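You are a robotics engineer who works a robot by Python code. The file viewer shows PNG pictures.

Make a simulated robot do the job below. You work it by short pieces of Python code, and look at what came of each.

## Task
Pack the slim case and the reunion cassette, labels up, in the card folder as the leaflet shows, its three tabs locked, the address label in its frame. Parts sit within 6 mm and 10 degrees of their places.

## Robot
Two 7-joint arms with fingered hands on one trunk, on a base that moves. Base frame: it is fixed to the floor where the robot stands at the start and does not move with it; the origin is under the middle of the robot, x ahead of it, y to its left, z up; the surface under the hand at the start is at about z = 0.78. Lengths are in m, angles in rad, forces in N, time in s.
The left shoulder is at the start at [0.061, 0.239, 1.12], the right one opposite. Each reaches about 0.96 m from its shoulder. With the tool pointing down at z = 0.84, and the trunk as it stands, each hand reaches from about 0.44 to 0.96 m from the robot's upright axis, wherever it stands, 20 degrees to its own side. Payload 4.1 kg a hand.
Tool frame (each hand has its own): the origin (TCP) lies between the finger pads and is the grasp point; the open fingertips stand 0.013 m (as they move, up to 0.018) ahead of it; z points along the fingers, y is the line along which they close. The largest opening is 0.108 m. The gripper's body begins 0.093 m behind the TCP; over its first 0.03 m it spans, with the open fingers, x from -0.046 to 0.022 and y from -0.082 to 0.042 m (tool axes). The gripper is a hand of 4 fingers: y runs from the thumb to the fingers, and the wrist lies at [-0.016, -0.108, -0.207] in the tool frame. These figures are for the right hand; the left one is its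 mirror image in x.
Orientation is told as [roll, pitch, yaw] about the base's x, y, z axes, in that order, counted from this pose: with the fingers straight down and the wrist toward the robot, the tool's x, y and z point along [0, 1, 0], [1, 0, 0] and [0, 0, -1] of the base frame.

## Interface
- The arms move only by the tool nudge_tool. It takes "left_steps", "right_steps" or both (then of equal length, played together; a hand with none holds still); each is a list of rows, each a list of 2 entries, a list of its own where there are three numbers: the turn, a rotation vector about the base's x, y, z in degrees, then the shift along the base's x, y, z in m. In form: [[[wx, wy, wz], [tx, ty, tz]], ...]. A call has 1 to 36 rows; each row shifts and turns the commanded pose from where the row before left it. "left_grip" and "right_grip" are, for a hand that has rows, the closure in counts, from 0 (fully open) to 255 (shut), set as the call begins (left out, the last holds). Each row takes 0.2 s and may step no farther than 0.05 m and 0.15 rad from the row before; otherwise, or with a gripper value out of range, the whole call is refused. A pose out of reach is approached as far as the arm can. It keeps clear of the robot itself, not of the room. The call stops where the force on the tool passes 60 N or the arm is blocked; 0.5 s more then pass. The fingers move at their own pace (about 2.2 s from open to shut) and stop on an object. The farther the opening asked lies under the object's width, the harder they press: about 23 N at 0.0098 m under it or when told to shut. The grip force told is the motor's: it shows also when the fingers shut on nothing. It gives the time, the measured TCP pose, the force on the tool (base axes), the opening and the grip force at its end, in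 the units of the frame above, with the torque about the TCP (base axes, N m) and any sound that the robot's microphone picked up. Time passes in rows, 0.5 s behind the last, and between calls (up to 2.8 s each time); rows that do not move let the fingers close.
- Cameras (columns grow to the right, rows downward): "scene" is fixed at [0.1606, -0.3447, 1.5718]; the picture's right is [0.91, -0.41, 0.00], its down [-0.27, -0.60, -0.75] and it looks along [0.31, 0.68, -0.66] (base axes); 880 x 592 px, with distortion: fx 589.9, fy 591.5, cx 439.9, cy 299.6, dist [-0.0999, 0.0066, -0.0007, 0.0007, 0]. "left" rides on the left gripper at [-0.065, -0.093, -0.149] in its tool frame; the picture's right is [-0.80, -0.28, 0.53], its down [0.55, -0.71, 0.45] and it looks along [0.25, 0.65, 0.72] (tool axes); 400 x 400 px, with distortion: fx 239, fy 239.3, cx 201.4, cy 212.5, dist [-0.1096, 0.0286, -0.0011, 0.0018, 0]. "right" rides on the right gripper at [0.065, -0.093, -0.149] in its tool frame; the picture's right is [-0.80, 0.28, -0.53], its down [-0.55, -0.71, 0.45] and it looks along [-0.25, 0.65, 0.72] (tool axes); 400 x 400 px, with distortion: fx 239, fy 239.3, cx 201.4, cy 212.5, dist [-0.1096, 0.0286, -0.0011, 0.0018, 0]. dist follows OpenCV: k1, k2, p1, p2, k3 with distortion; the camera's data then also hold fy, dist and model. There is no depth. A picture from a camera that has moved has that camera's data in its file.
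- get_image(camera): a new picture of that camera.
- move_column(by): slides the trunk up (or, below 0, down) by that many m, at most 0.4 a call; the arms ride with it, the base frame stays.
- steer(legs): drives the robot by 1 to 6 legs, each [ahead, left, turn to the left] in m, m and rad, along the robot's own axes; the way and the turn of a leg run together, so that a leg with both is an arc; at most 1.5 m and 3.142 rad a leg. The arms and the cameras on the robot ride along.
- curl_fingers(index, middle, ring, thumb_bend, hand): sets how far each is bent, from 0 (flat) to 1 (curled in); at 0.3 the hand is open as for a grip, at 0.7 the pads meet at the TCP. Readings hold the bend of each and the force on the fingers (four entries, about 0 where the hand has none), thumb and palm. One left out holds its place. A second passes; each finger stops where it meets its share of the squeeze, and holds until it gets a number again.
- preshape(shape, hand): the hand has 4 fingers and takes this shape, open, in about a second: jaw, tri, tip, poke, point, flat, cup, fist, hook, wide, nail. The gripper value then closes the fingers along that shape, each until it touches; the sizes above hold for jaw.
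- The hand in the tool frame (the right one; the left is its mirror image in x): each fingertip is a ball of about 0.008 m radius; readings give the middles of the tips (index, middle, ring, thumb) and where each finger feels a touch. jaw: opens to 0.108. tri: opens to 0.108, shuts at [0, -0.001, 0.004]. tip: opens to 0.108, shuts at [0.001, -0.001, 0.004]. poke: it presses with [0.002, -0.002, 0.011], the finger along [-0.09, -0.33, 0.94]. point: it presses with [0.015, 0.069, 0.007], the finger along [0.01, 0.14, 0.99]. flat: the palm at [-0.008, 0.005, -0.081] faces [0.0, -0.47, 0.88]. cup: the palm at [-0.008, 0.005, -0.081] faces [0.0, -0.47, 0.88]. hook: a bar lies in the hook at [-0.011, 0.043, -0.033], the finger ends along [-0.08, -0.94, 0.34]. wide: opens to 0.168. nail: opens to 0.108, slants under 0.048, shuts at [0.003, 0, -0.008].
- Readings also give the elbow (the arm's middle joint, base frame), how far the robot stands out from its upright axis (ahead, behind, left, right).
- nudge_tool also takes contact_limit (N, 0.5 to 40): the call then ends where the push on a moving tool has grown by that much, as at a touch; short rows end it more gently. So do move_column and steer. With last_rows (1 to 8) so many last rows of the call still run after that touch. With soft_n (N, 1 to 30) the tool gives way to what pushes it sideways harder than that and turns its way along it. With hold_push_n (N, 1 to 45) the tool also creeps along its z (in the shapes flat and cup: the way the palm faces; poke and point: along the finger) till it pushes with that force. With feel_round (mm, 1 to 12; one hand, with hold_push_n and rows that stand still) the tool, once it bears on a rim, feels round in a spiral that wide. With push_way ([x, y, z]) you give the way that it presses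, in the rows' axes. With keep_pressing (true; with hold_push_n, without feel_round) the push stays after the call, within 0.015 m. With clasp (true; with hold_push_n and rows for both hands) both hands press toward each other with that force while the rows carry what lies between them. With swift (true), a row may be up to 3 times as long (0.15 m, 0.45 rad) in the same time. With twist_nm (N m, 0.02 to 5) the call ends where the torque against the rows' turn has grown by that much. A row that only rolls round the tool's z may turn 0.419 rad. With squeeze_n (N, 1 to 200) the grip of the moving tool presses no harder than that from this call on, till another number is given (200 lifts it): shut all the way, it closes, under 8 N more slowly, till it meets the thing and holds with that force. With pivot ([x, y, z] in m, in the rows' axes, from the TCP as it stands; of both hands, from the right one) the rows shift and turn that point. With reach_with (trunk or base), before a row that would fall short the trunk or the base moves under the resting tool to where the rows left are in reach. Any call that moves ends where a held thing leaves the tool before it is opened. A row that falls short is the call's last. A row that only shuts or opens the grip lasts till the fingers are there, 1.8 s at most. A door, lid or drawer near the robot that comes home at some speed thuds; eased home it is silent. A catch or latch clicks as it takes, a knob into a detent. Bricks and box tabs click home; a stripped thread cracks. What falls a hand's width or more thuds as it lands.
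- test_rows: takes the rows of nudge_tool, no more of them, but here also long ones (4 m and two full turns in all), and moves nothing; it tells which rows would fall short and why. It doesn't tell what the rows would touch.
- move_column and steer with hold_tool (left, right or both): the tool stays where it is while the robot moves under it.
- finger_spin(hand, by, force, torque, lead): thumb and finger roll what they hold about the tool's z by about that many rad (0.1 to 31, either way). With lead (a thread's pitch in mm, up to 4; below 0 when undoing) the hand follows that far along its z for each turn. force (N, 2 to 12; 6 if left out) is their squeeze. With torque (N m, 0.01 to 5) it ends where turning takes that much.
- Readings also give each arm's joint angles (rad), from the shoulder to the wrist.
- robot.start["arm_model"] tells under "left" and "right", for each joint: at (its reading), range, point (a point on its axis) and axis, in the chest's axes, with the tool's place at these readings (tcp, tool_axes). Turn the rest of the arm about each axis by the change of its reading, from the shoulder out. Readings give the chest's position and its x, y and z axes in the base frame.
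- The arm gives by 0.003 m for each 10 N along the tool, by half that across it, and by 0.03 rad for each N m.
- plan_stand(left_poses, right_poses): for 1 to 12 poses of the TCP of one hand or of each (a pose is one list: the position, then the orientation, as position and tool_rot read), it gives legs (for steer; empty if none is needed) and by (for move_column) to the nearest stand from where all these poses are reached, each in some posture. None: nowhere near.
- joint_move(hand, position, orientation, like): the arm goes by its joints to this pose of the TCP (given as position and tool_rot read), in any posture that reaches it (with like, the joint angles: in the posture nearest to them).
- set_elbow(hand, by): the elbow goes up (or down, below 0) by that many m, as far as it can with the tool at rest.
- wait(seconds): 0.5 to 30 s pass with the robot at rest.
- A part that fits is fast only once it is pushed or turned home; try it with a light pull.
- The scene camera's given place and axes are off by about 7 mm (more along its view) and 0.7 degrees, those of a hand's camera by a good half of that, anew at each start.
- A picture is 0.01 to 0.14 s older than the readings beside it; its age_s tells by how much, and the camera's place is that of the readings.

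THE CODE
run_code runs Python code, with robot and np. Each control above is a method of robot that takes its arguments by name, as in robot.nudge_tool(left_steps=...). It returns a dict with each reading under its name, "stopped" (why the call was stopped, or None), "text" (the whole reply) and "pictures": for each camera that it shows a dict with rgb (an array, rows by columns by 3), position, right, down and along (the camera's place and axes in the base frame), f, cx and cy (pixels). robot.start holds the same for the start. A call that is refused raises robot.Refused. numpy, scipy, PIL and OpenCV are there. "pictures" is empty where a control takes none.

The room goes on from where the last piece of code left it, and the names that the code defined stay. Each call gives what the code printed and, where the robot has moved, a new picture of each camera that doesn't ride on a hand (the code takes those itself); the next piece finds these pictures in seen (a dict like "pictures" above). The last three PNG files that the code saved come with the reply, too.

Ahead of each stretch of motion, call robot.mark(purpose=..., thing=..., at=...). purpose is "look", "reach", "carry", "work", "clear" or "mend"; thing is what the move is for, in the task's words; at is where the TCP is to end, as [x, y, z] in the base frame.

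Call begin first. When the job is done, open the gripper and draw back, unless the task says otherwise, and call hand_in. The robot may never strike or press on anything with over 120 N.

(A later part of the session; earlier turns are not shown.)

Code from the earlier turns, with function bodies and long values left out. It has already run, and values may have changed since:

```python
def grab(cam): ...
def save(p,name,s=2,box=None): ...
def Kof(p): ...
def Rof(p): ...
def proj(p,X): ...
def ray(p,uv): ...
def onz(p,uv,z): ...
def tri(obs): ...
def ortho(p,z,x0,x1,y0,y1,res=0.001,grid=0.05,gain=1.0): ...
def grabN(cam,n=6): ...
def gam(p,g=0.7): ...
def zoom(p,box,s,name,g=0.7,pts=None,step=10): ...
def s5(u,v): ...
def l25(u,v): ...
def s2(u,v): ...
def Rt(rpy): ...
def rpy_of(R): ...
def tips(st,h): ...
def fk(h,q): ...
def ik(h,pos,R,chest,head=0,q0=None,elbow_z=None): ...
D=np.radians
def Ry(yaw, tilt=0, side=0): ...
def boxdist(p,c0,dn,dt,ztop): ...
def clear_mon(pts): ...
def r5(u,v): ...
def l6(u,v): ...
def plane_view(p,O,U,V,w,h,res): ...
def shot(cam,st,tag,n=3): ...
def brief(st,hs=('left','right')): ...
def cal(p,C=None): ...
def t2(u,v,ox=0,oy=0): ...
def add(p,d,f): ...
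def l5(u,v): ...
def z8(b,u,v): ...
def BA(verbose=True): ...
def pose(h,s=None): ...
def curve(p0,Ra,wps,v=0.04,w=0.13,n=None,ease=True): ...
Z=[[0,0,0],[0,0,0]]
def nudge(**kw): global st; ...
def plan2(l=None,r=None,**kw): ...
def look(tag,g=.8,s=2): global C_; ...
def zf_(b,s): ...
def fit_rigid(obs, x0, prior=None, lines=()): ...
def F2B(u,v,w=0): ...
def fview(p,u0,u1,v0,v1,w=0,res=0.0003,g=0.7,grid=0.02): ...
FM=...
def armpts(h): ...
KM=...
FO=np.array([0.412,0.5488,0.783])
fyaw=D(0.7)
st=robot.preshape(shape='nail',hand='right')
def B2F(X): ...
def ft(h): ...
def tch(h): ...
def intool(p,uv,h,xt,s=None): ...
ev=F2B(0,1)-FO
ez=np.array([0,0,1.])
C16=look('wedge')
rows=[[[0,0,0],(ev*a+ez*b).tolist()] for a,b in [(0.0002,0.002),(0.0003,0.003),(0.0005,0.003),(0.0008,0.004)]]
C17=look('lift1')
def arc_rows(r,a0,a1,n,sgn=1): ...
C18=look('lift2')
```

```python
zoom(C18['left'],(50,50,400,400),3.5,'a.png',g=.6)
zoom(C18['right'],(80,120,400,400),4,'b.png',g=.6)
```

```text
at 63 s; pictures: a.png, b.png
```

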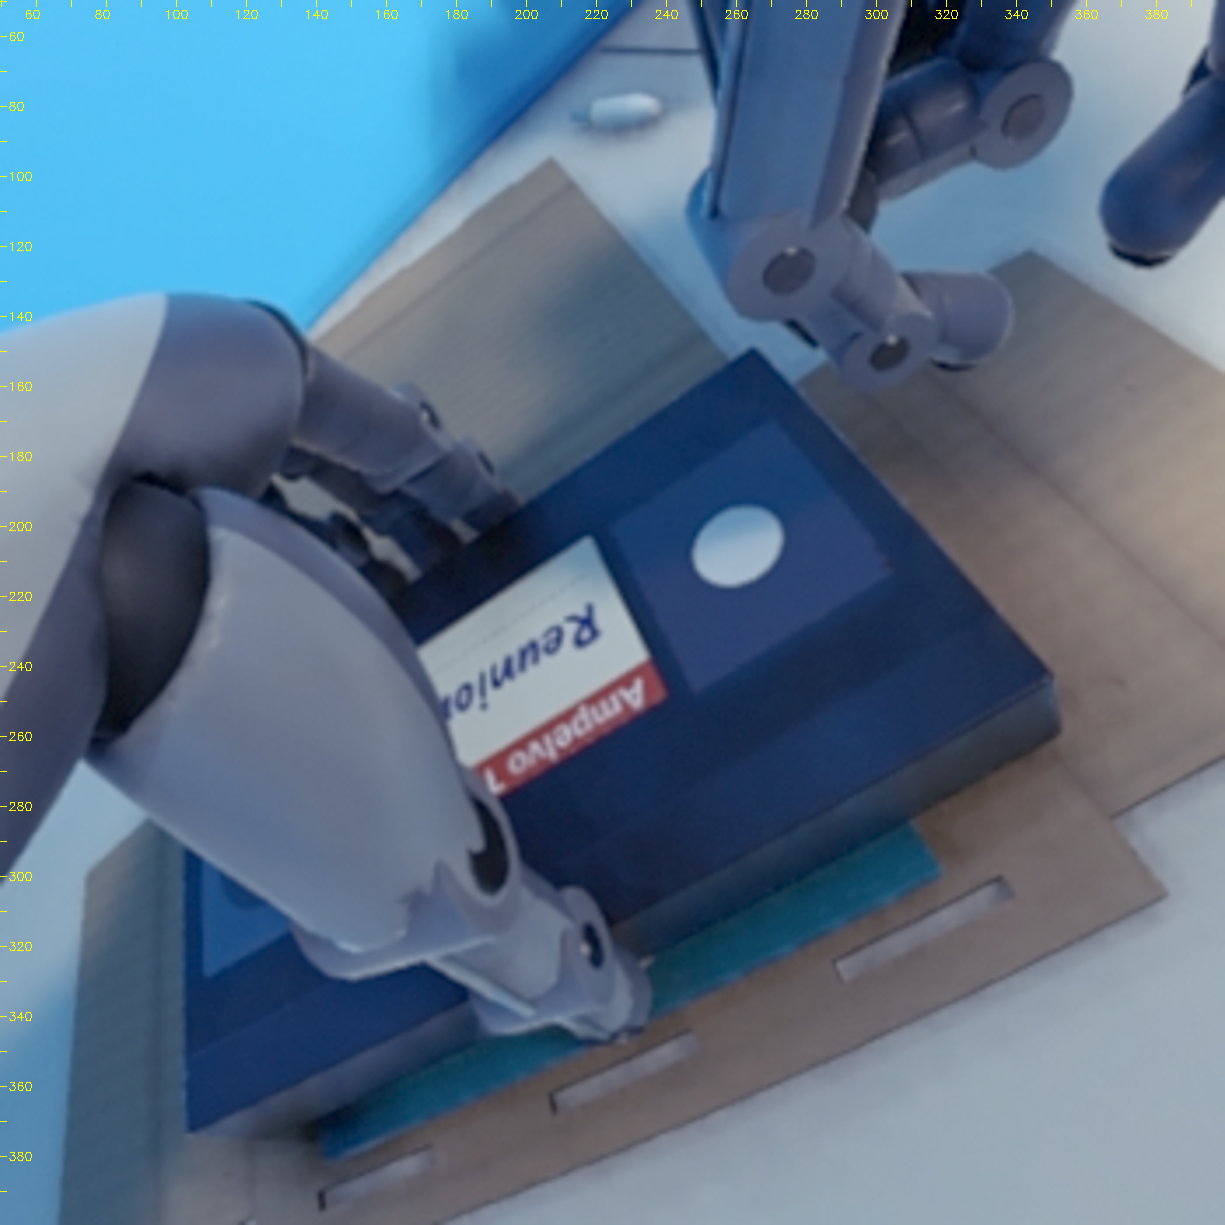

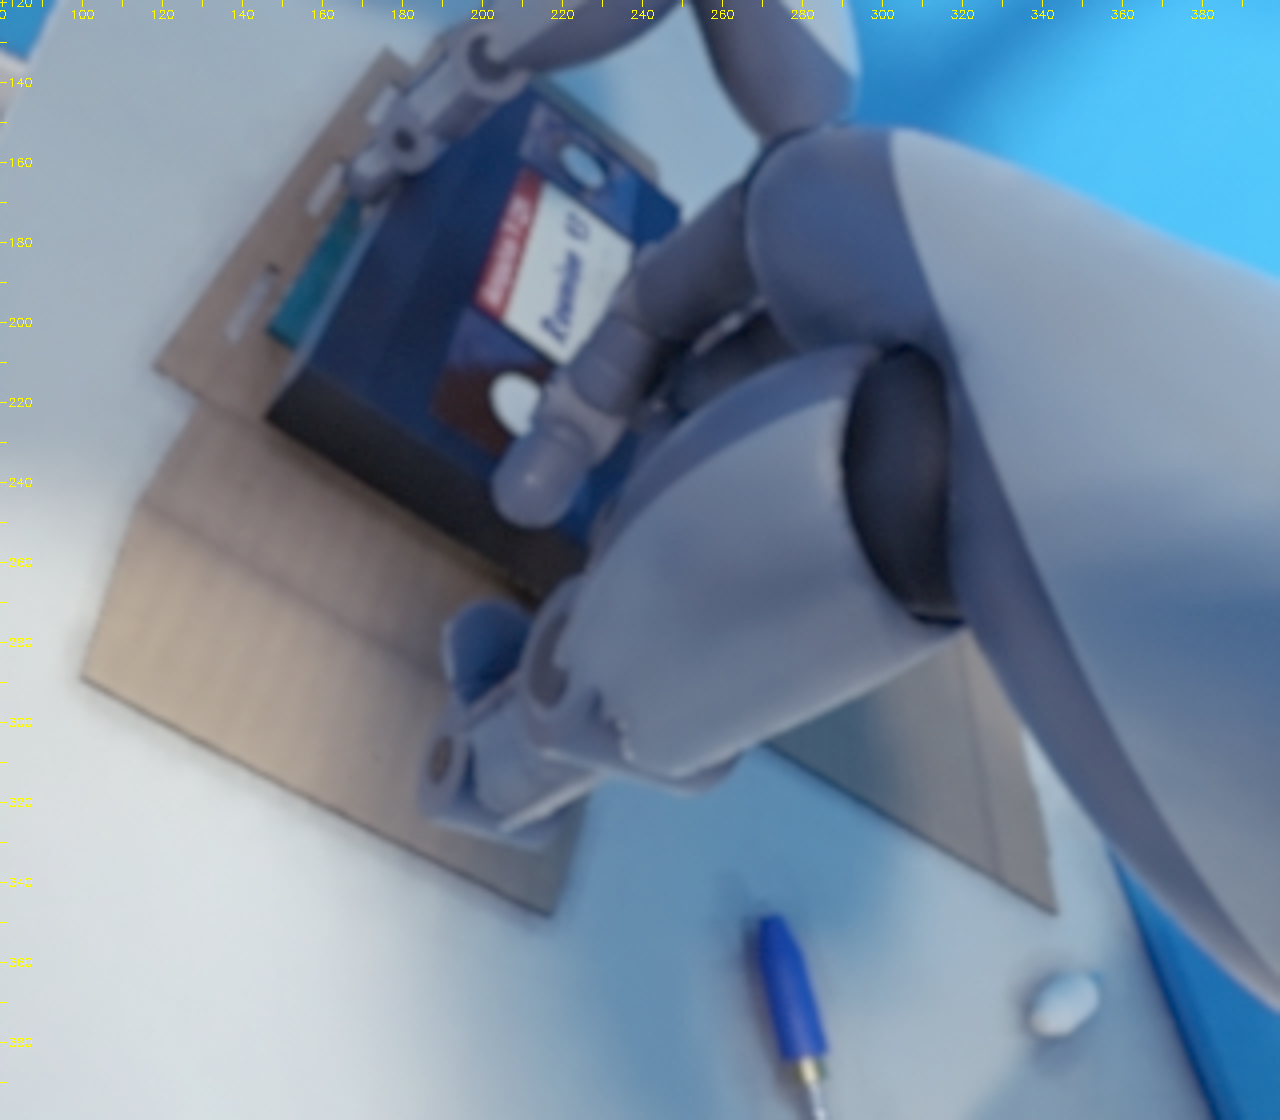

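```python
f=zf_((50,50),3.5);p=C18['left']; g=zf_((80,120),4);q=C18['right']
fL=[(p,FM['frR'],f(1167,895)),(p,FM['wRf'],f(1111,820)),(p,FM['lidR'],f(552,156)),(p,FM['sR2'],f(1009,885)),(p,FM['sR1'],f(838,971)),(p,FM['sM2'],f(697,1040)),(p,FM['sM1'],f(553,1104)),(p,FM['sL1'],f(321,1200)),(p,FM['fLb'],f(86,880))]
fR=[(q,FM['frR'],g(151,365)),(q,FM['frL'],g(388,47)),(q,FM['lidR'],g(1059,912))]
for o in [fL,fL+fR]:
    xf,r=fit_rigid(o,np.array([*FO,fyaw,0,0]),prior=np.array([1,1,1,1,.003,.003]));print(xf[:3].round(4),np.degrees(xf[3:]).round(1),r)
FO=np.array([xf[0],xf[1],0.783]);fyaw=xf[3]; ev=F2B(0,1)-FO; eu=F2B(1,0)-FO
oL=[(p,KM['BR'],f(755,346)),(p,KM['FR'],f(1054,681)),(p,KM['FL'],f(188,1132)),(p,KM['FRb'],f(1062,736)),(p,KM['hubR'],f(738,546)),(q,KM['FRb'],g(264,418)),(q,KM['hubL'],g(583,168))]
xk,r=fit_rigid(oL,np.array([.411,.549,.813,0,0,0]));print('cass',(B2F(xk[:3])*1000).round(1),np.degrees(xk[3:]).round(1),r)
print('case front corners',[(B2F(onz(cal(p),uv,0.7885))*1000).round(1) for uv in [f(941,872),f(326,1158)]])
X,e=tri([(cal(p),f(1030,249)),(cal(q),g(552,913))]);print('flap corner',(B2F(X)*1000).round(1),e)
print((B2F(onz(cal(q),[g(80,676),g(552,913)],0.783))*1000).round(1))
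```

```text
[0.4123 0.5557 0.7827] [ 0.9  0.  -0.1] [-0.3  0.  -1.4 -0.2 -0.1  0.1  0.4 -0.   1.4 -0.2 -0.1  0.2  0.3  0.3
 -0.4  1.2  0.2 -1.8  0.   0.  -0.   0.   0.1 -0.3]
[0.4123 0.5556 0.7829] [ 0.9 -0.1 -0. ] [-0.2  0.  -1.3 -0.3 -0.3 -0.2  0.4 -0.   1.4 -0.2 -0.1  0.2  0.3  0.3
 -0.5  1.2 -0.  -1.8  1.1 -0.3 -0.8  0.1 -1.1  0.5  0.   0.  -0.   0.
 -0.4 -0.3]
cass [[ 0.2 -5.7 28.8]] [ 0.7 -0.  -0.7] [-0.1 -1.  -0.5 -0.5 -0.8  0.4  0.3  0.6 -0.5  0.4 -1.1  0.8 -0.4  1.4]
case front corners [array([[-60.9, -69.4,   5.5]]), array([[-59.9,  69.5,   5.5]])]
flap corner [[  55.7 -170.6    0.9]] [array([0., 0.]), array([ 0.1, -0. ])]
[[ -57.5 -170.8    0. ]
 [  56.3 -170.2    0. ]]
at 63 s; pictures: none, as the robot has not moved
```

```python
robot.mark(purpose='mend',thing='reunion cassette',at=(np.array(st['left_position'])+ev*0.006).tolist())
def R_(v,rot=(0,0,0)): return [list(rot),np.array(v,float).tolist()]
Rw=Ry(np.degrees(fyaw)+90,3)
th=np.array([0.0004,-0.019,-0.008])
p1=F2B(0,-0.181,0.030)-Rw@th
p0,Ra=pose('right')
lrows=[R_(ez*0.004),R_(ez*0.004),R_(ev*0.003),R_(ev*0.003),R_(-ez*0.003),R_(-ez*0.003)]
nudge(left_steps=lrows,right_steps=curve(p0,Ra,[(p1,Rw)],n=6)); brief(st)
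nudge(left_steps=[Z]*4,hold_push_n=12,keep_pressing=True); brief(st,['left']);print(ft('left'))
st=robot.curl_fingers(index=0.95,hand='right'); print(st['right_shape'],st['right_fingertips'],st['right_bend'],ft('right'))
C19=look('recentre')
zoom(C19['left'],(50,50,400,400),3.5,'a.png',g=.6,pts=proj(cal(C19['left']),[F2B(*KM[k][:2],0.029+KM[k][2]) for k in KM]+[F2B(*FM[k]) for k in FM]))
```

```text
t 64.6 stopped None base [-0.1023, 0.3038, 0.124] chest [-0.0994, 0.3066, 1.2488]
  left [0.4075, 0.5464, 0.8096] [-1.8 -3.4  0.2] F [-0.9, -0.1, -0.3] M [-0.02, -0.1, 0.0] w 0.1079 ff [5.1, 2.3, 4.4, 0.1, 11.6, 0.0] elb [0.0787, 0.8311, 1.0303] q [0.482, 0.89, -1.145, 2.128, 0.099, -1.182, 1.325]
  right [0.4149, 0.3913, 0.8034] [ 0.4  2.6 90.8] F [0.1, -0.6, 0.2] M [0.02, 0.01, -0.03] w 0.0213 ff [0.0, 0.0, 0.0, 0.0, 0.0, 0.1] elb [0.3816, -0.0032, 1.1809] q [1.267, 0.646, -1.792, 1.864, 1.026, -0.463, 0.255]
t 65.9 stopped None base [-0.1023, 0.3038, 0.124] chest [-0.1002, 0.3059, 1.2486]
  left [0.409, 0.546, 0.8086] [-1.7 -3.8  0.5] F [-1.1, 0.4, 11.0] M [0.05, -0.11, 0.02] w 0.1087 ff [5.1, 2.1, 3.8, 0.0, 11.5, 0.0] elb [0.0777, 0.8339, 1.0292] q [0.478, 0.885, -1.145, 2.121, 0.091, -1.178, 1.325]
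[[59.7, -19.5, 27.2], [59.7, -1.1, 27.3], [58.3, 16.8, 27.9], [-55.5, -3.0, 17.8]]
fingers [[0.0055, 0.0044, -0.0157], [-0.0083, -0.0049, -0.0511], [-0.0268, -0.0078, -0.0588], [0.0011, -0.0183, -0.0091]] [0.76, 0.93, 0.95, 0.3] [[-5.7, -159.3, 35.9], [8.3, -167.1, 71.6], [26.9, -169.6, 79.3], [-1.3, -182.3, 30.3]]
at 67 s; pictures: scene, hands.png, a.png
```

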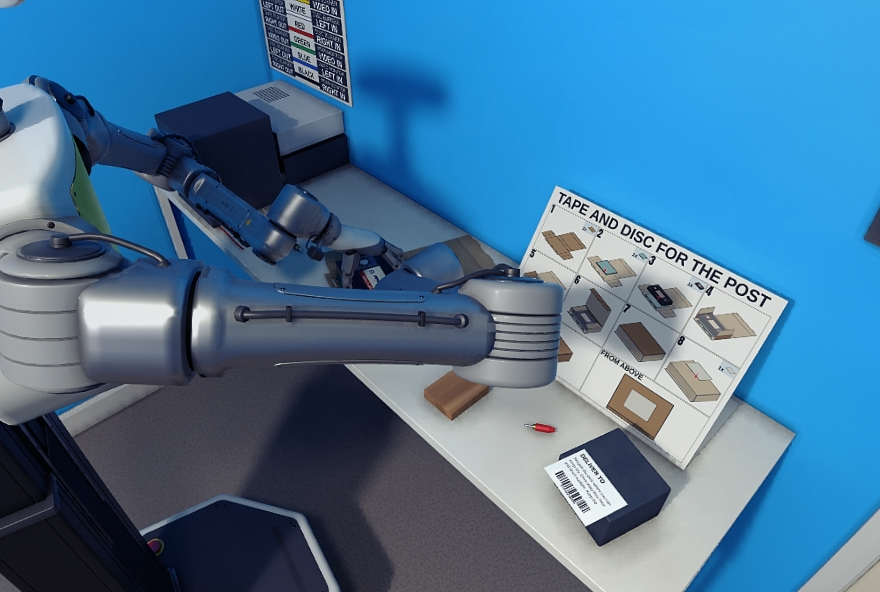

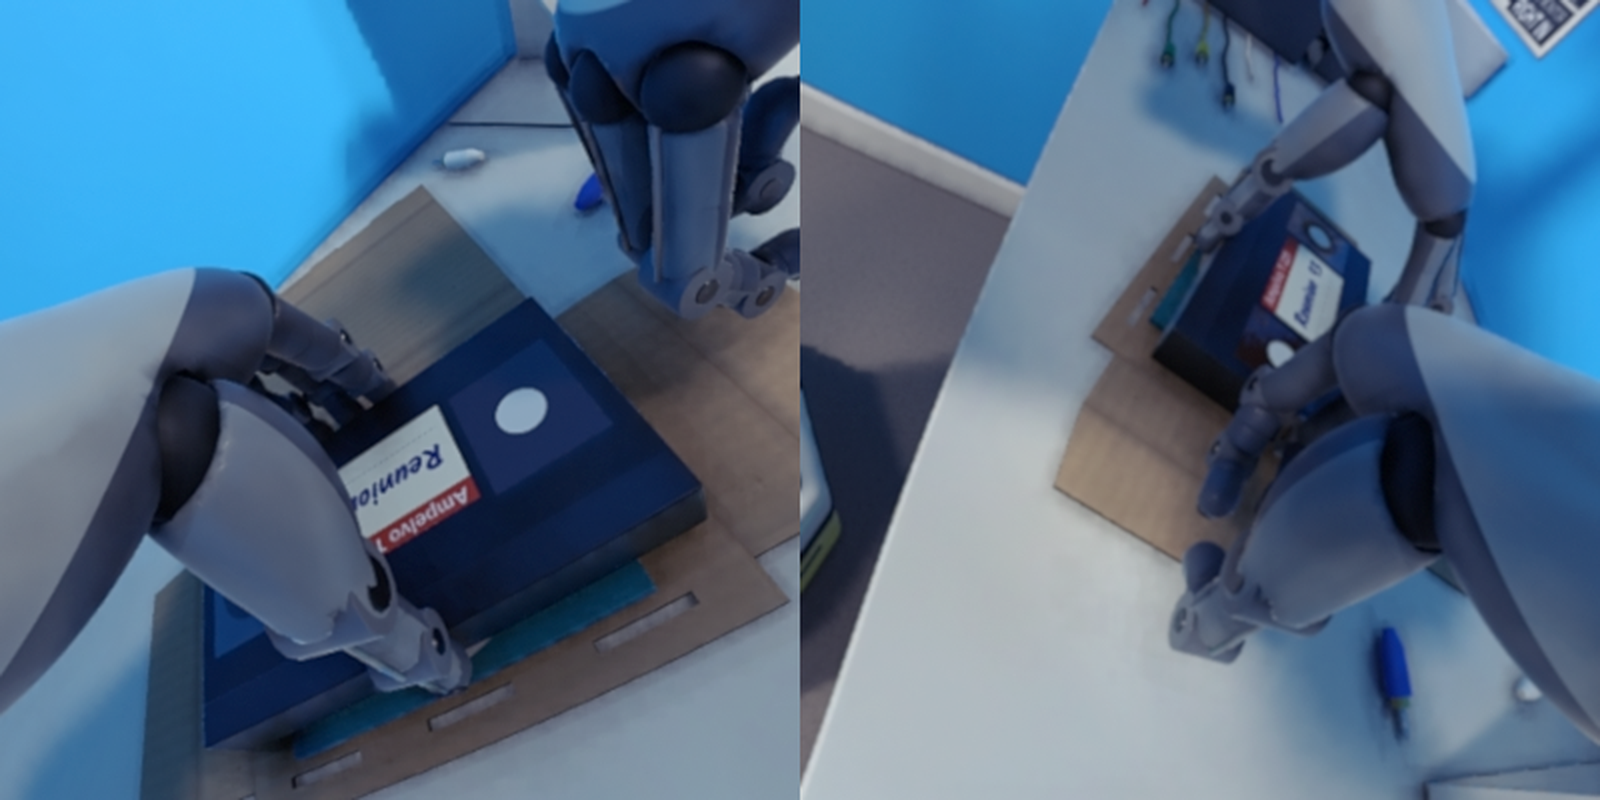

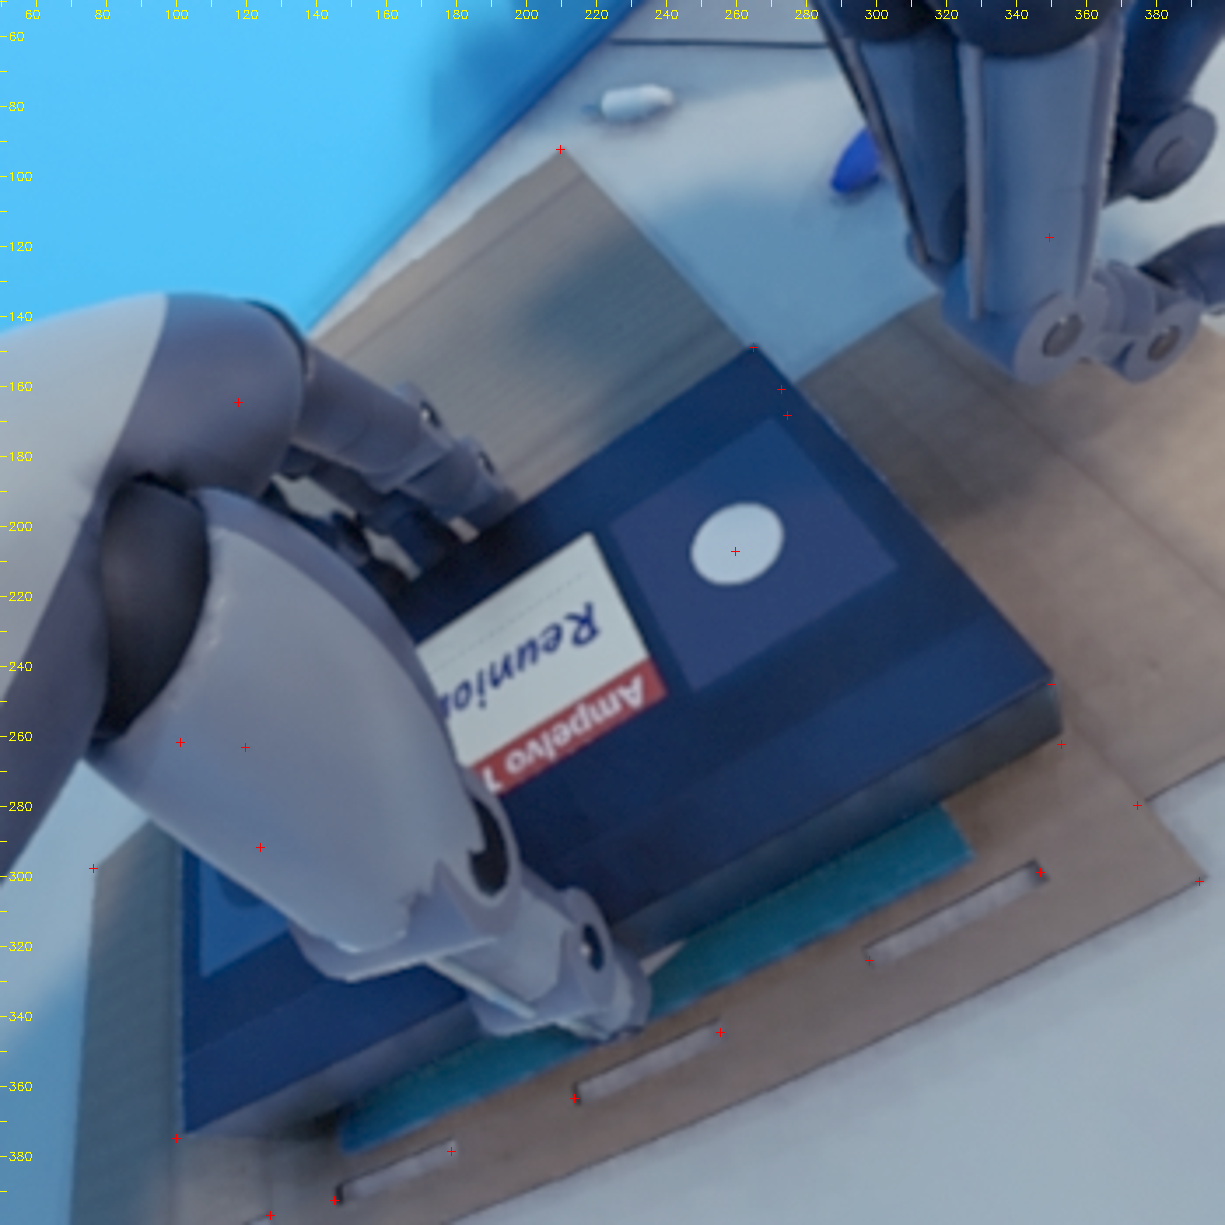

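```python
robot.mark(purpose='reach',thing='right wing of the card folder',at=(np.array(st['right_position'])+ev*0.003-ez*0.024).tolist())
nudge(right_steps=[R_(ev*0.001-ez*0.004)]*3); brief(st); print(st['right_shape'],st['right_fingertips'],st['right_bend'],ft('right'))
C20=look('curl')
```

```text
t 69.1 stopped None base [-0.1023, 0.3038, 0.124] chest [-0.1002, 0.306, 1.2485]
  left [0.4088, 0.546, 0.8082] [-1.7 -3.9  0.2] F [-1.6, 1.6, 8.4] M [0.06, -0.28, 0.0] w 0.1082 ff [5.0, 2.4, 4.0, 0.0, 11.8, 0.1] elb [0.0777, 0.8339, 1.0292] q [0.476, 0.885, -1.145, 2.121, 0.087, -1.176, 1.326]
  right [0.4157, 0.3951, 0.7916] [ 0.3  2.6 90.9] F [0.1, -0.7, -0.5] M [0.04, -0.04, -0.01] w 0.0108 ff [0.1, 0.0, 0.0, 0.0, 0.0, 0.0] elb [0.3797, -0.0002, 1.1715] q [1.25, 0.627, -1.796, 1.833, 1.021, -0.454, 0.246]
fingers [[0.0056, -0.0128, -0.0338], [-0.0083, -0.0049, -0.0511], [-0.0268, -0.0078, -0.0588], [0.0011, -0.0183, -0.0091]] [0.86, 0.93, 0.95, 0.3] [[-4.5, -171.8, 43.0], [9.5, -163.2, 59.8], [28.0, -165.7, 67.5], [-0.2, -178.4, 18.5]]
at 69 s; pictures: scene, hands.png
```

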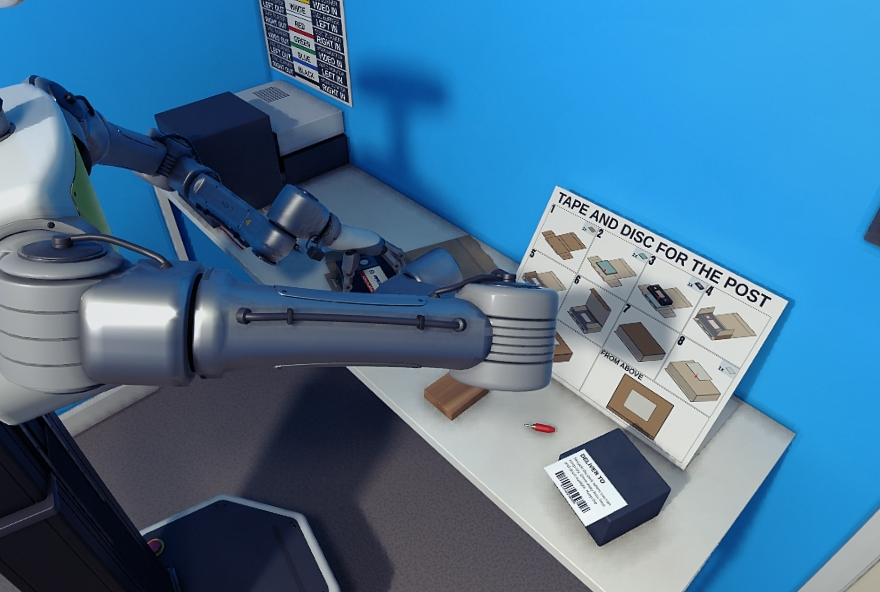

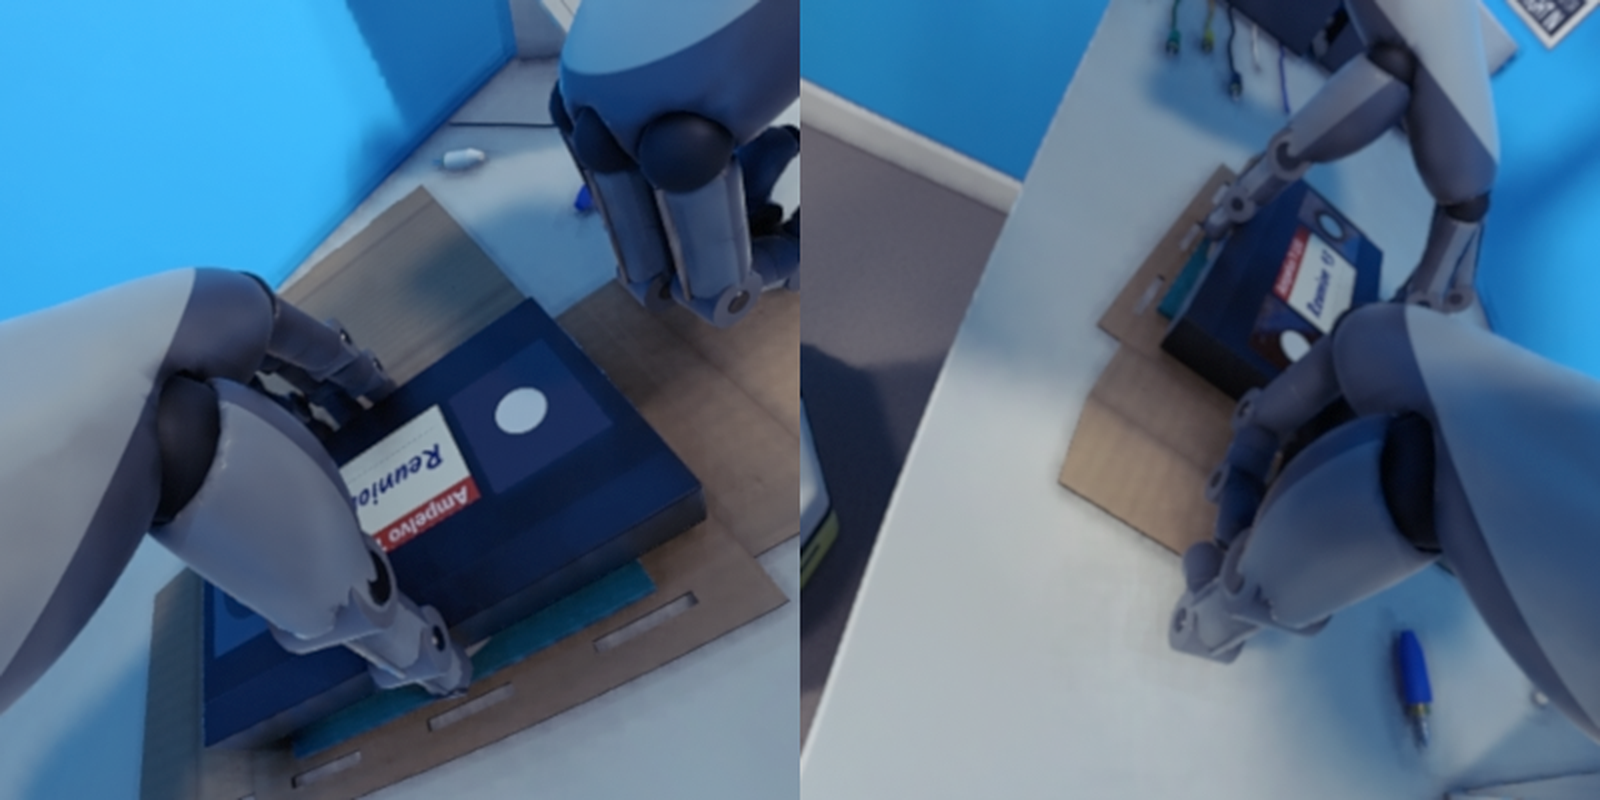

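```python
nudge(right_steps=[R_(-ez*0.003)]*3+[R_(-ez*0.001)]*6,contact_limit=2); brief(st,['right']); print(st['right_fingertips'],st['right_bend'],ft('right'),tch('right'),st.get('right_touch'))
robot.mark(purpose='work',thing='right wing of the card folder',at=(np.array(st['right_position'])+ev*0.005).tolist())
nudge(right_steps=[Z]*3,hold_push_n=3,push_way=[0,0,-1]); brief(st); print(st['right_fingertips'],st['right_bend'],ft('right'),tch('right'),st.get('right_touch'))
```

```text
t 71.2 stopped stopped in row 8 (right hand): the force on the tool changed by as much as was asked; the commanded pose now lies on the row's line, as far along as the tool got base [-0.1023, 0.3038, 0.124] chest [-0.1005, 0.3059, 1.2485]
  right [0.4149, 0.395, 0.7798] [ 0.3  2.6 90.9] F [-0.5, -0.1, 1.7] M [-0.01, 0.0, 0.0] w 0.0247 ff [0.0, 0.0, 0.0, 0.0, 1.4, 0.1] elb [0.3778, 0.0008, 1.1636] q [1.229, 0.613, -1.799, 1.806, 1.012, -0.445, 0.236]
[[0.0048, -0.0149, -0.0494], [-0.0083, -0.0049, -0.0511], [-0.0268, -0.0078, -0.0588], [0.0011, -0.0183, -0.0091]] [0.93, 0.93, 0.95, 0.47] [[-4.4, -173.3, 46.8], [8.7, -163.3, 48.0], [27.2, -165.8, 55.7], [-1.0, -178.5, 6.7]] [None, None, None, [-6.1, -174.9, -3.1]] [None, None, None, [0.0062, -0.0142, 0.0006]]
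t 72.3 stopped None base [-0.1023, 0.3038, 0.124] chest [-0.1018, 0.3051, 1.2499]
  left [0.4079, 0.5463, 0.8062] [-1.7 -4.   0.3] F [-1.7, 1.0, 11.8] M [0.06, -0.07, 0.02] w 0.109 ff [4.8, 2.0, 3.9, 0.0, 13.0, 0.0] elb [0.0774, 0.8331, 1.028] q [0.476, 0.883, -1.145, 2.115, 0.087, -1.175, 1.325]
  right [0.415, 0.3951, 0.7797] [ 0.5  2.7 90.8] F [0.0, 1.2, 2.9] M [-0.04, -0.02, -0.01] w 0.0284 ff [0.1, 0.1, 0.0, 0.0, 3.4, 0.1] elb [0.3766, 0.0029, 1.1641] q [1.229, 0.611, -1.799, 1.805, 1.014, -0.443, 0.236]
[[0.0046, -0.0127, -0.0527], [-0.0083, -0.0049, -0.0511], [-0.0268, -0.0078, -0.0588], [0.0014, -0.0171, -0.0099]] [0.95, 0.93, 0.95, 0.48] [[-4.0, -170.8, 50.0], [8.9, -163.1, 47.9], [27.4, -165.7, 55.6], [-1.2, -177.2, 7.4]] [None, None, None, [-6.0, -174.5, -3.1]] [None, None, None, [0.0062, -0.0139, 0.0005]]
at 72 s; pictures: scene
```

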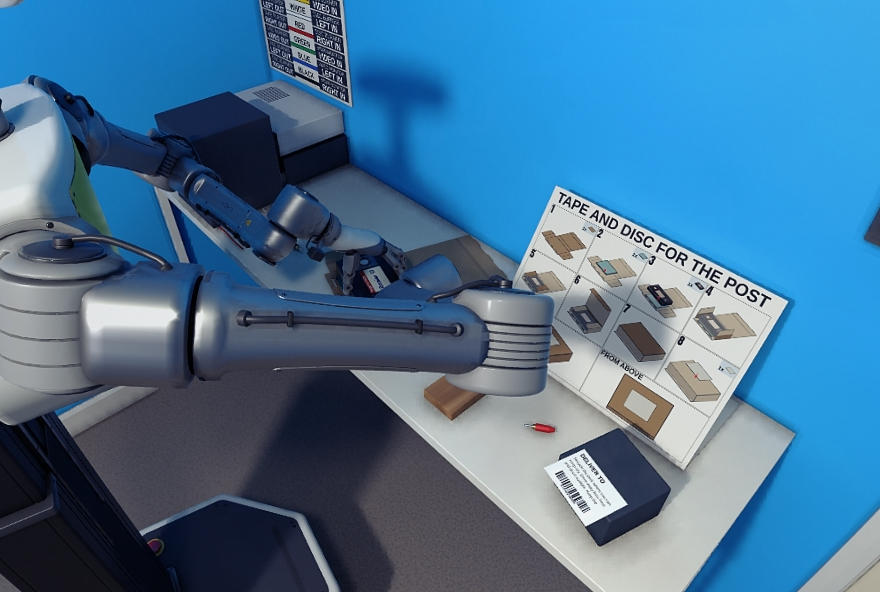

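```python
nudge(right_steps=[R_(ev*0.0015)]*4+[R_(ev*0.001)]+[Z]*2,hold_push_n=3,push_way=[0,0,-1]); brief(st); print(st['right_mean force'],st['right_fingertips'],ft('right'),tch('right'),st.get('right_touch'))
C21=look('wedge2')
zoom(C21['right'],(110,150,280,345),6,'a.png',g=.6,pts=proj(cal(C21['right']),[F2B(*FM[k]) for k in FM]))
```

```text
t 74.2 stopped None base [-0.1023, 0.3038, 0.124] chest [-0.1014, 0.3048, 1.2499]
  left [0.4078, 0.5462, 0.806] [-1.7 -4.   0.3] F [-0.7, 0.9, 10.9] M [0.06, -0.1, -0.01] w 0.1091 ff [5.4, 2.3, 4.2, 0.1, 12.9, 0.1] elb [0.0766, 0.8348, 1.0263] q [0.475, 0.883, -1.145, 2.115, 0.087, -1.173, 1.325]
  right [0.4155, 0.4002, 0.7788] [ 0.5  2.7 90.8] F [-0.5, -1.3, 3.0] M [-0.06, 0.02, -0.01] w 0.0304 ff [0.1, 0.1, 0.0, 0.0, 3.6, 0.0] elb [0.3752, 0.0071, 1.1636] q [1.232, 0.599, -1.796, 1.796, 1.018, -0.452, 0.239]
[-0.17, -2.3, 3.44] [[0.0046, -0.0127, -0.0527], [-0.0083, -0.0049, -0.0511], [-0.0268, -0.0078, -0.0588], [-0.0007, -0.0206, -0.009]] [[-3.4, -165.7, 49.1], [9.5, -158.0, 47.0], [28.0, -160.6, 54.7], [1.5, -175.6, 5.8]] [None, None, None, [-1.8, -173.1, -3.0]] [None, None, None, [0.0025, -0.0177, -0.0003]]
at 74 s; pictures: scene, hands.png, a.png
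```

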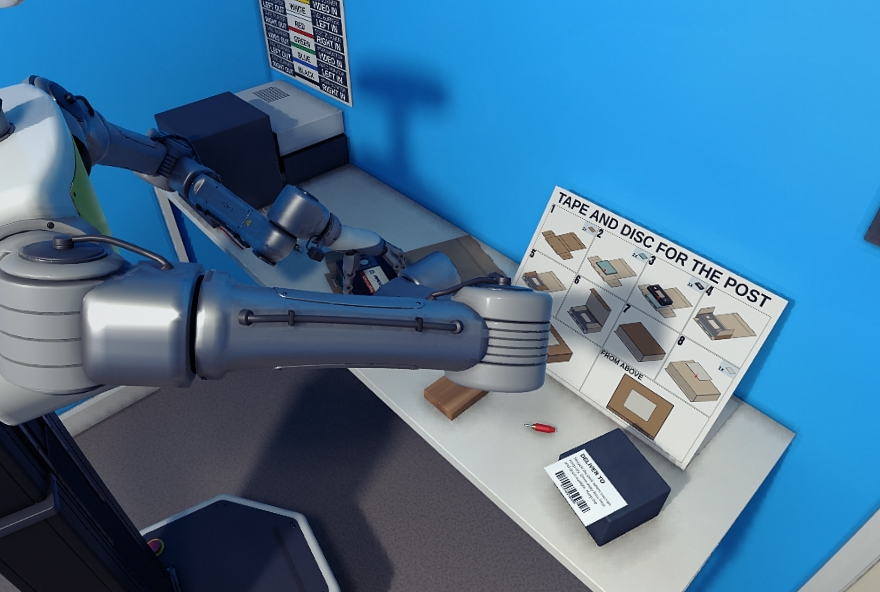

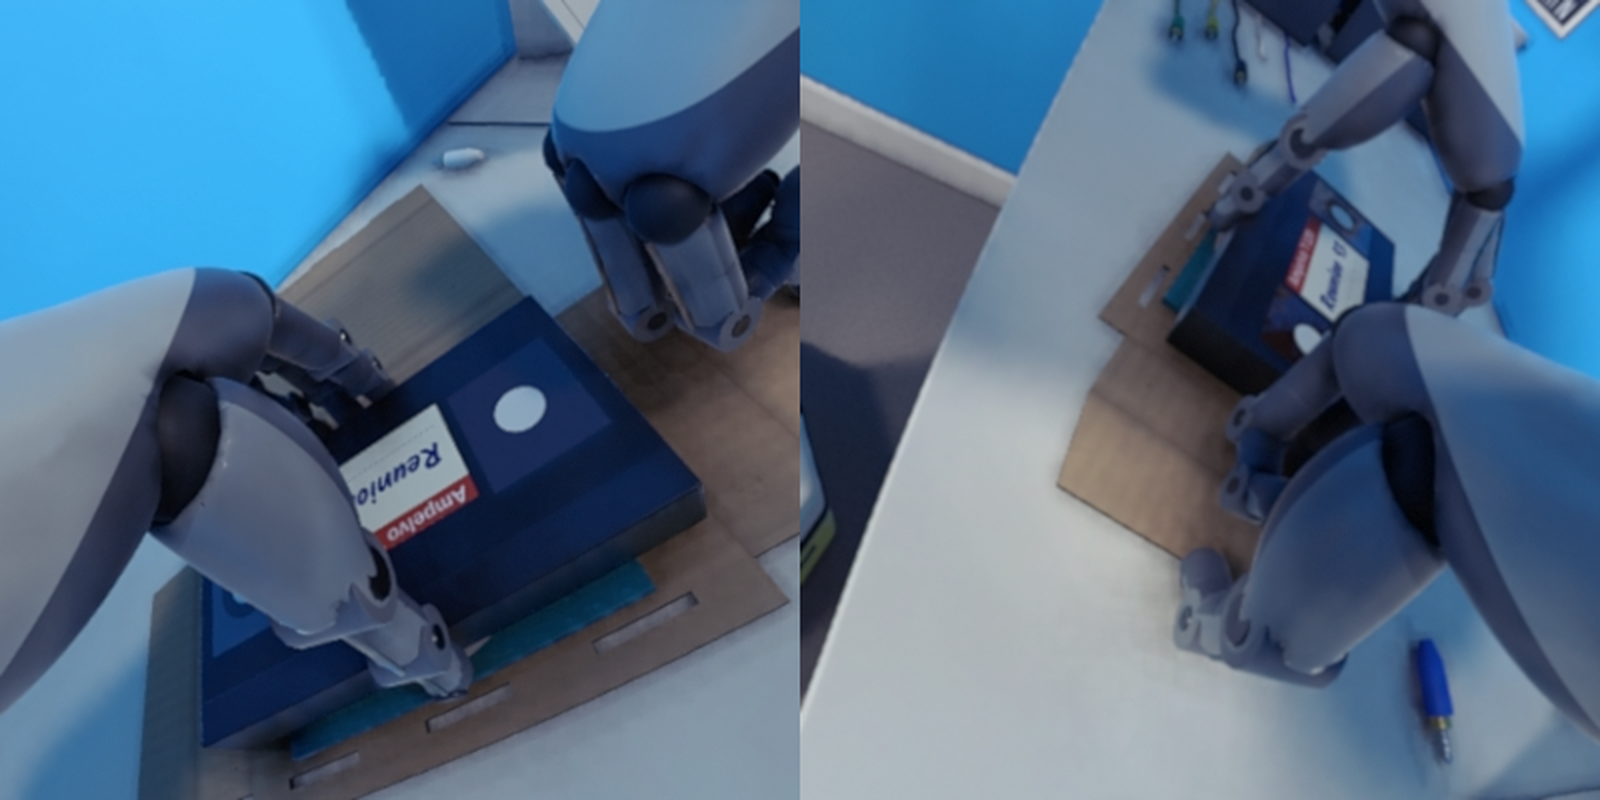

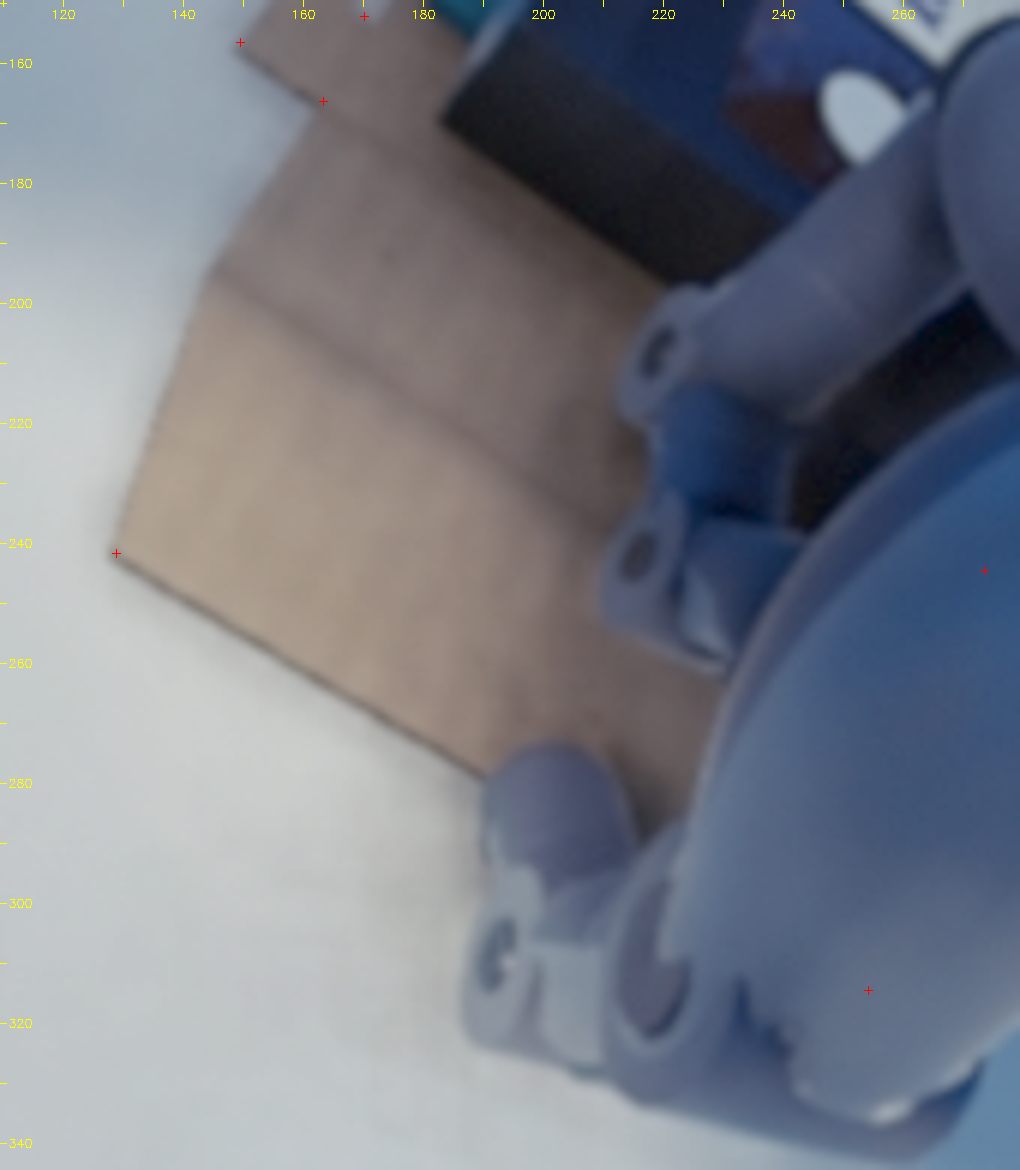

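```python
nudge(right_steps=[R_(ev*0.001)]*4+[Z]*2,hold_push_n=3,push_way=[0,0,-1]); brief(st); print(st['right_mean force'],st['right_fingertips'],st['right_bend'],ft('right'),tch('right'),st.get('right_touch'))
C22=look('wedge3')
zoom(C22['right'],(110,150,280,345),6,'a.png',g=.6,pts=proj(cal(C22['right']),[F2B(*FM[k]) for k in FM]))
```

```text
t 75.9 stopped None base [-0.1023, 0.3038, 0.124] chest [-0.1018, 0.3037, 1.2492]
  left [0.4078, 0.5461, 0.8059] [-1.7 -3.9  0.5] F [0.2, 0.6, 10.2] M [0.03, -0.02, 0.02] w 0.1098 ff [5.3, 2.3, 4.5, 0.0, 12.9, 0.0] elb [0.077, 0.8351, 1.0271] q [0.475, 0.883, -1.143, 2.114, 0.087, -1.173, 1.325]
  right [0.4157, 0.4035, 0.7806] [ 0.5  2.8 90.6] F [-2.7, -4.7, 4.2] M [-0.07, 0.03, -0.07] w 0.0316 ff [0.0, 0.0, 0.0, 0.0, 7.9, 0.1] elb [0.3783, 0.012, 1.1612] q [1.236, 0.59, -1.794, 1.791, 1.023, -0.456, 0.243]
[-2.61, -4.82, 4.25] [[0.0046, -0.0127, -0.0527], [-0.0083, -0.0049, -0.0511], [-0.0268, -0.0078, -0.0588], [-0.0004, -0.0232, -0.0078]] [0.95, 0.93, 0.95, 0.48] [[-3.2, -162.3, 50.9], [9.7, -154.6, 48.8], [28.3, -157.2, 56.5], [1.4, -175.0, 6.5]] [None, None, None, [2.2, -172.9, -2.5]] [None, None, None, [-0.0013, -0.0207, 0.0011]]
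at 76 s; pictures: scene, hands.png, a.png
```

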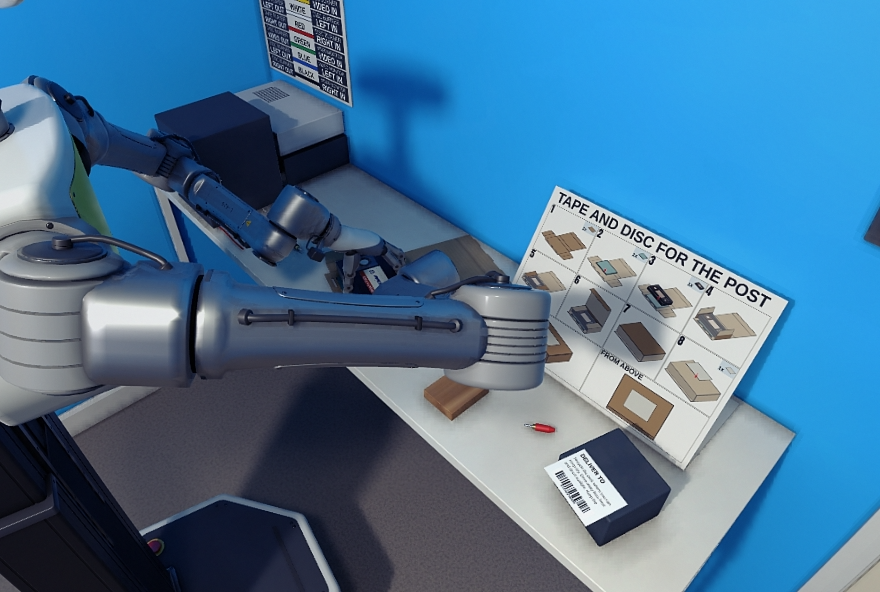

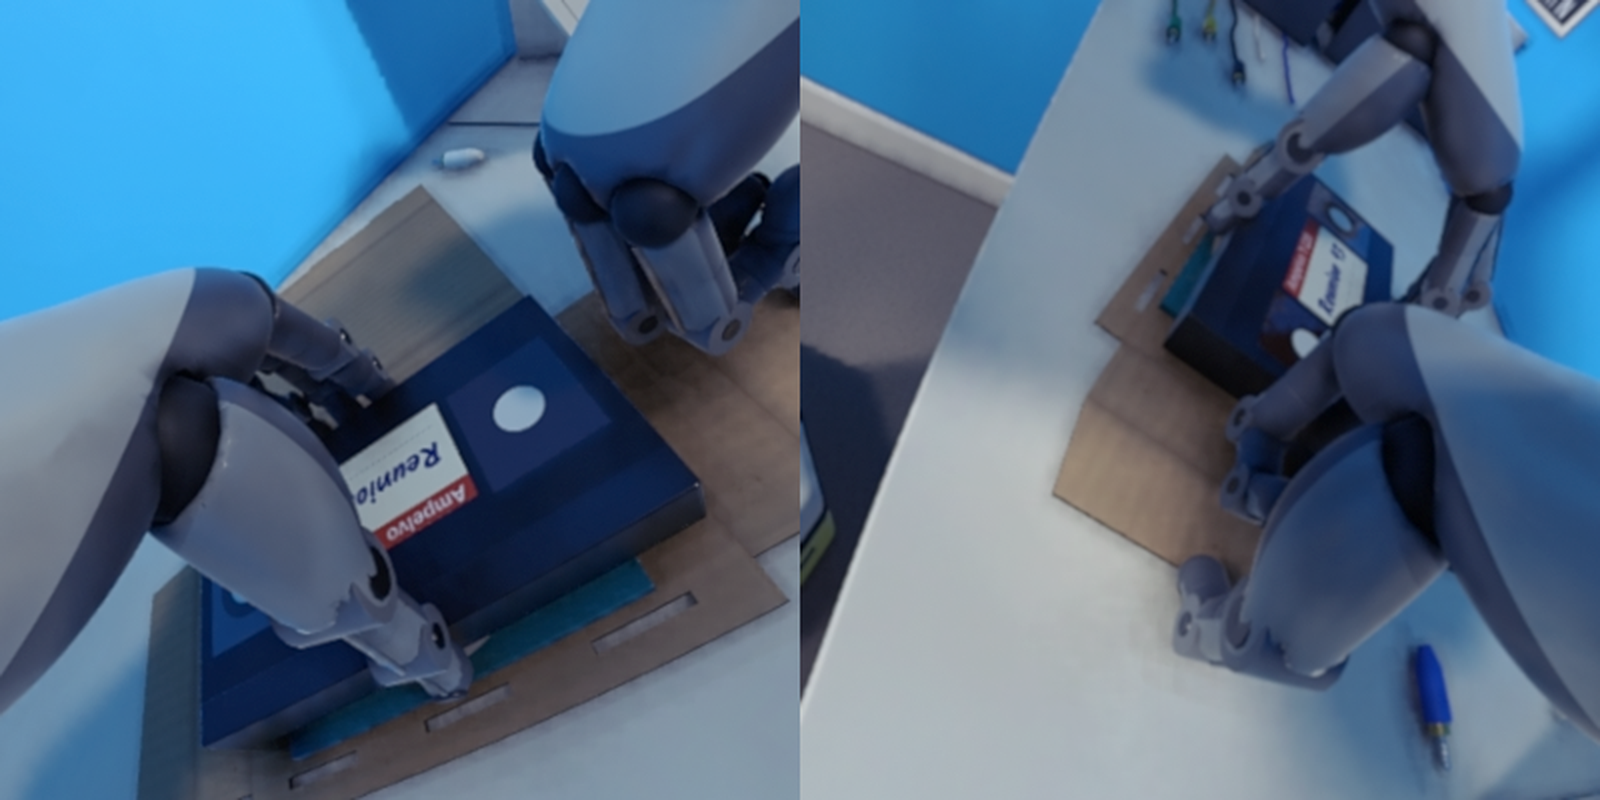

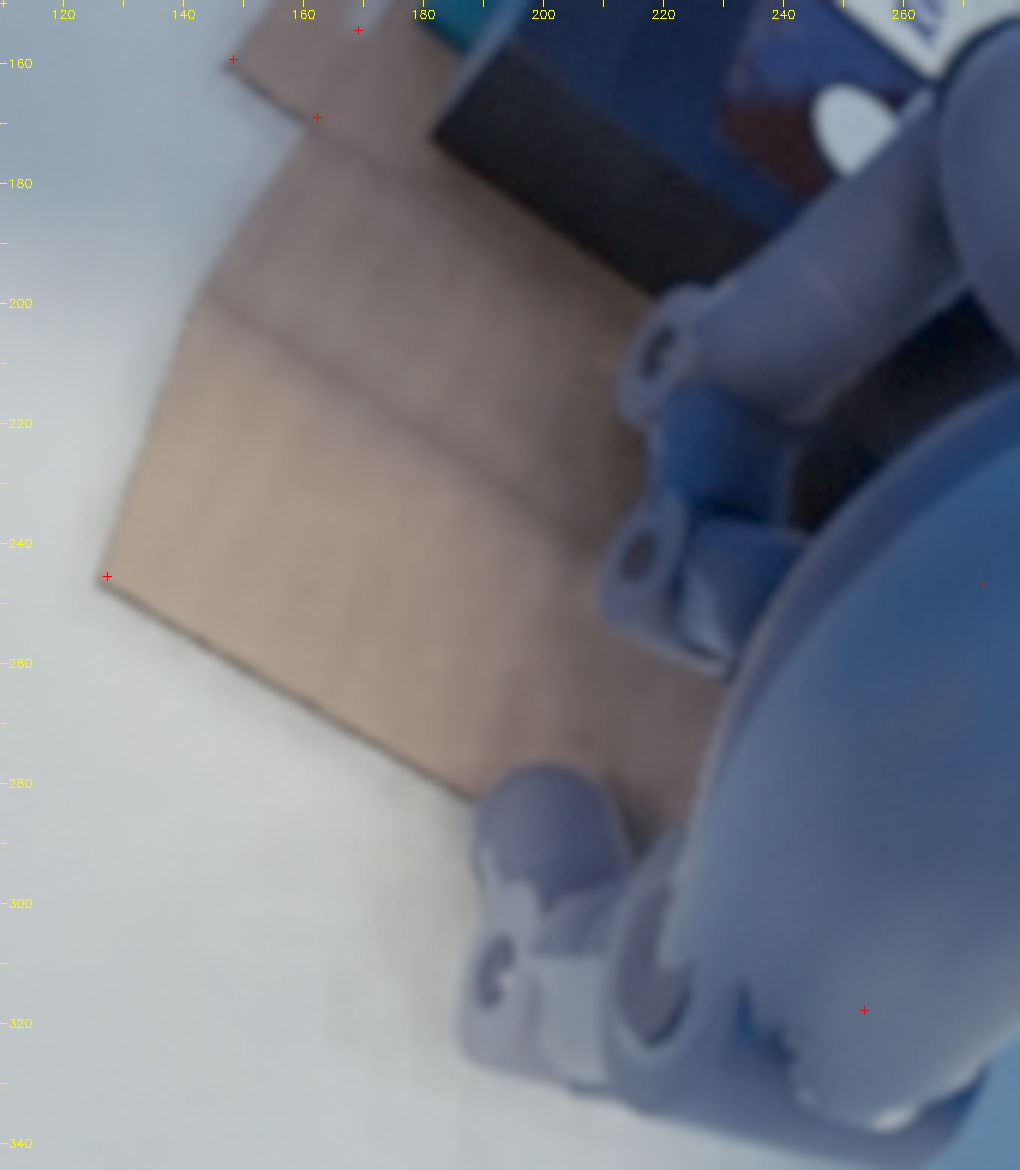

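```python
rows=[R_(ez*0.003)]+arc_rows(0.0745,0,40,8)
nudge(right_steps=rows); brief(st); print(st['right_fingertips'],st['right_bend'],ft('right'),tch('right'),st.get('right_touch'))
C23=look('lift3')
zoom(C23['right'],(90,150,300,370),5,'a.png',g=.6,pts=proj(cal(C23['right']),[F2B(*FM[k]) for k in FM]))
```

```text
t 78.2 stopped None base [-0.1023, 0.3038, 0.124] chest [-0.1011, 0.3054, 1.2483]
  left [0.4092, 0.5459, 0.8047] [-1.7 -4.1  0.3] F [-1.0, 0.0, 8.5] M [0.0, -0.35, 0.02] w 0.1074 ff [5.5, 2.3, 4.2, 0.1, 12.0, 0.0] elb [0.0748, 0.833, 1.0278] q [0.473, 0.883, -1.143, 2.115, 0.08, -1.171, 1.325]
  right [0.4163, 0.4238, 0.8299] [ 0.3  2.9 90.6] F [0.0, 0.0, -0.1] M [-0.02, -0.02, 0.0] w 0.0301 ff [0.0, 0.1, 0.0, 0.0, 0.0, 0.0] elb [0.3848, 0.0183, 1.1971] q [1.318, 0.6, -1.758, 1.859, 1.077, -0.511, 0.281]
[[0.0046, -0.0127, -0.0527], [-0.0083, -0.0049, -0.0511], [-0.0268, -0.0078, -0.0588], [-0.0002, -0.0193, -0.0095]] [0.95, 0.93, 0.95, 0.48] [[-2.4, -141.9, 100.2], [10.5, -134.2, 98.1], [29.1, -136.8, 105.9], [2.1, -150.7, 57.4]] [] None
at 78 s; pictures: scene, hands.png, a.png
```

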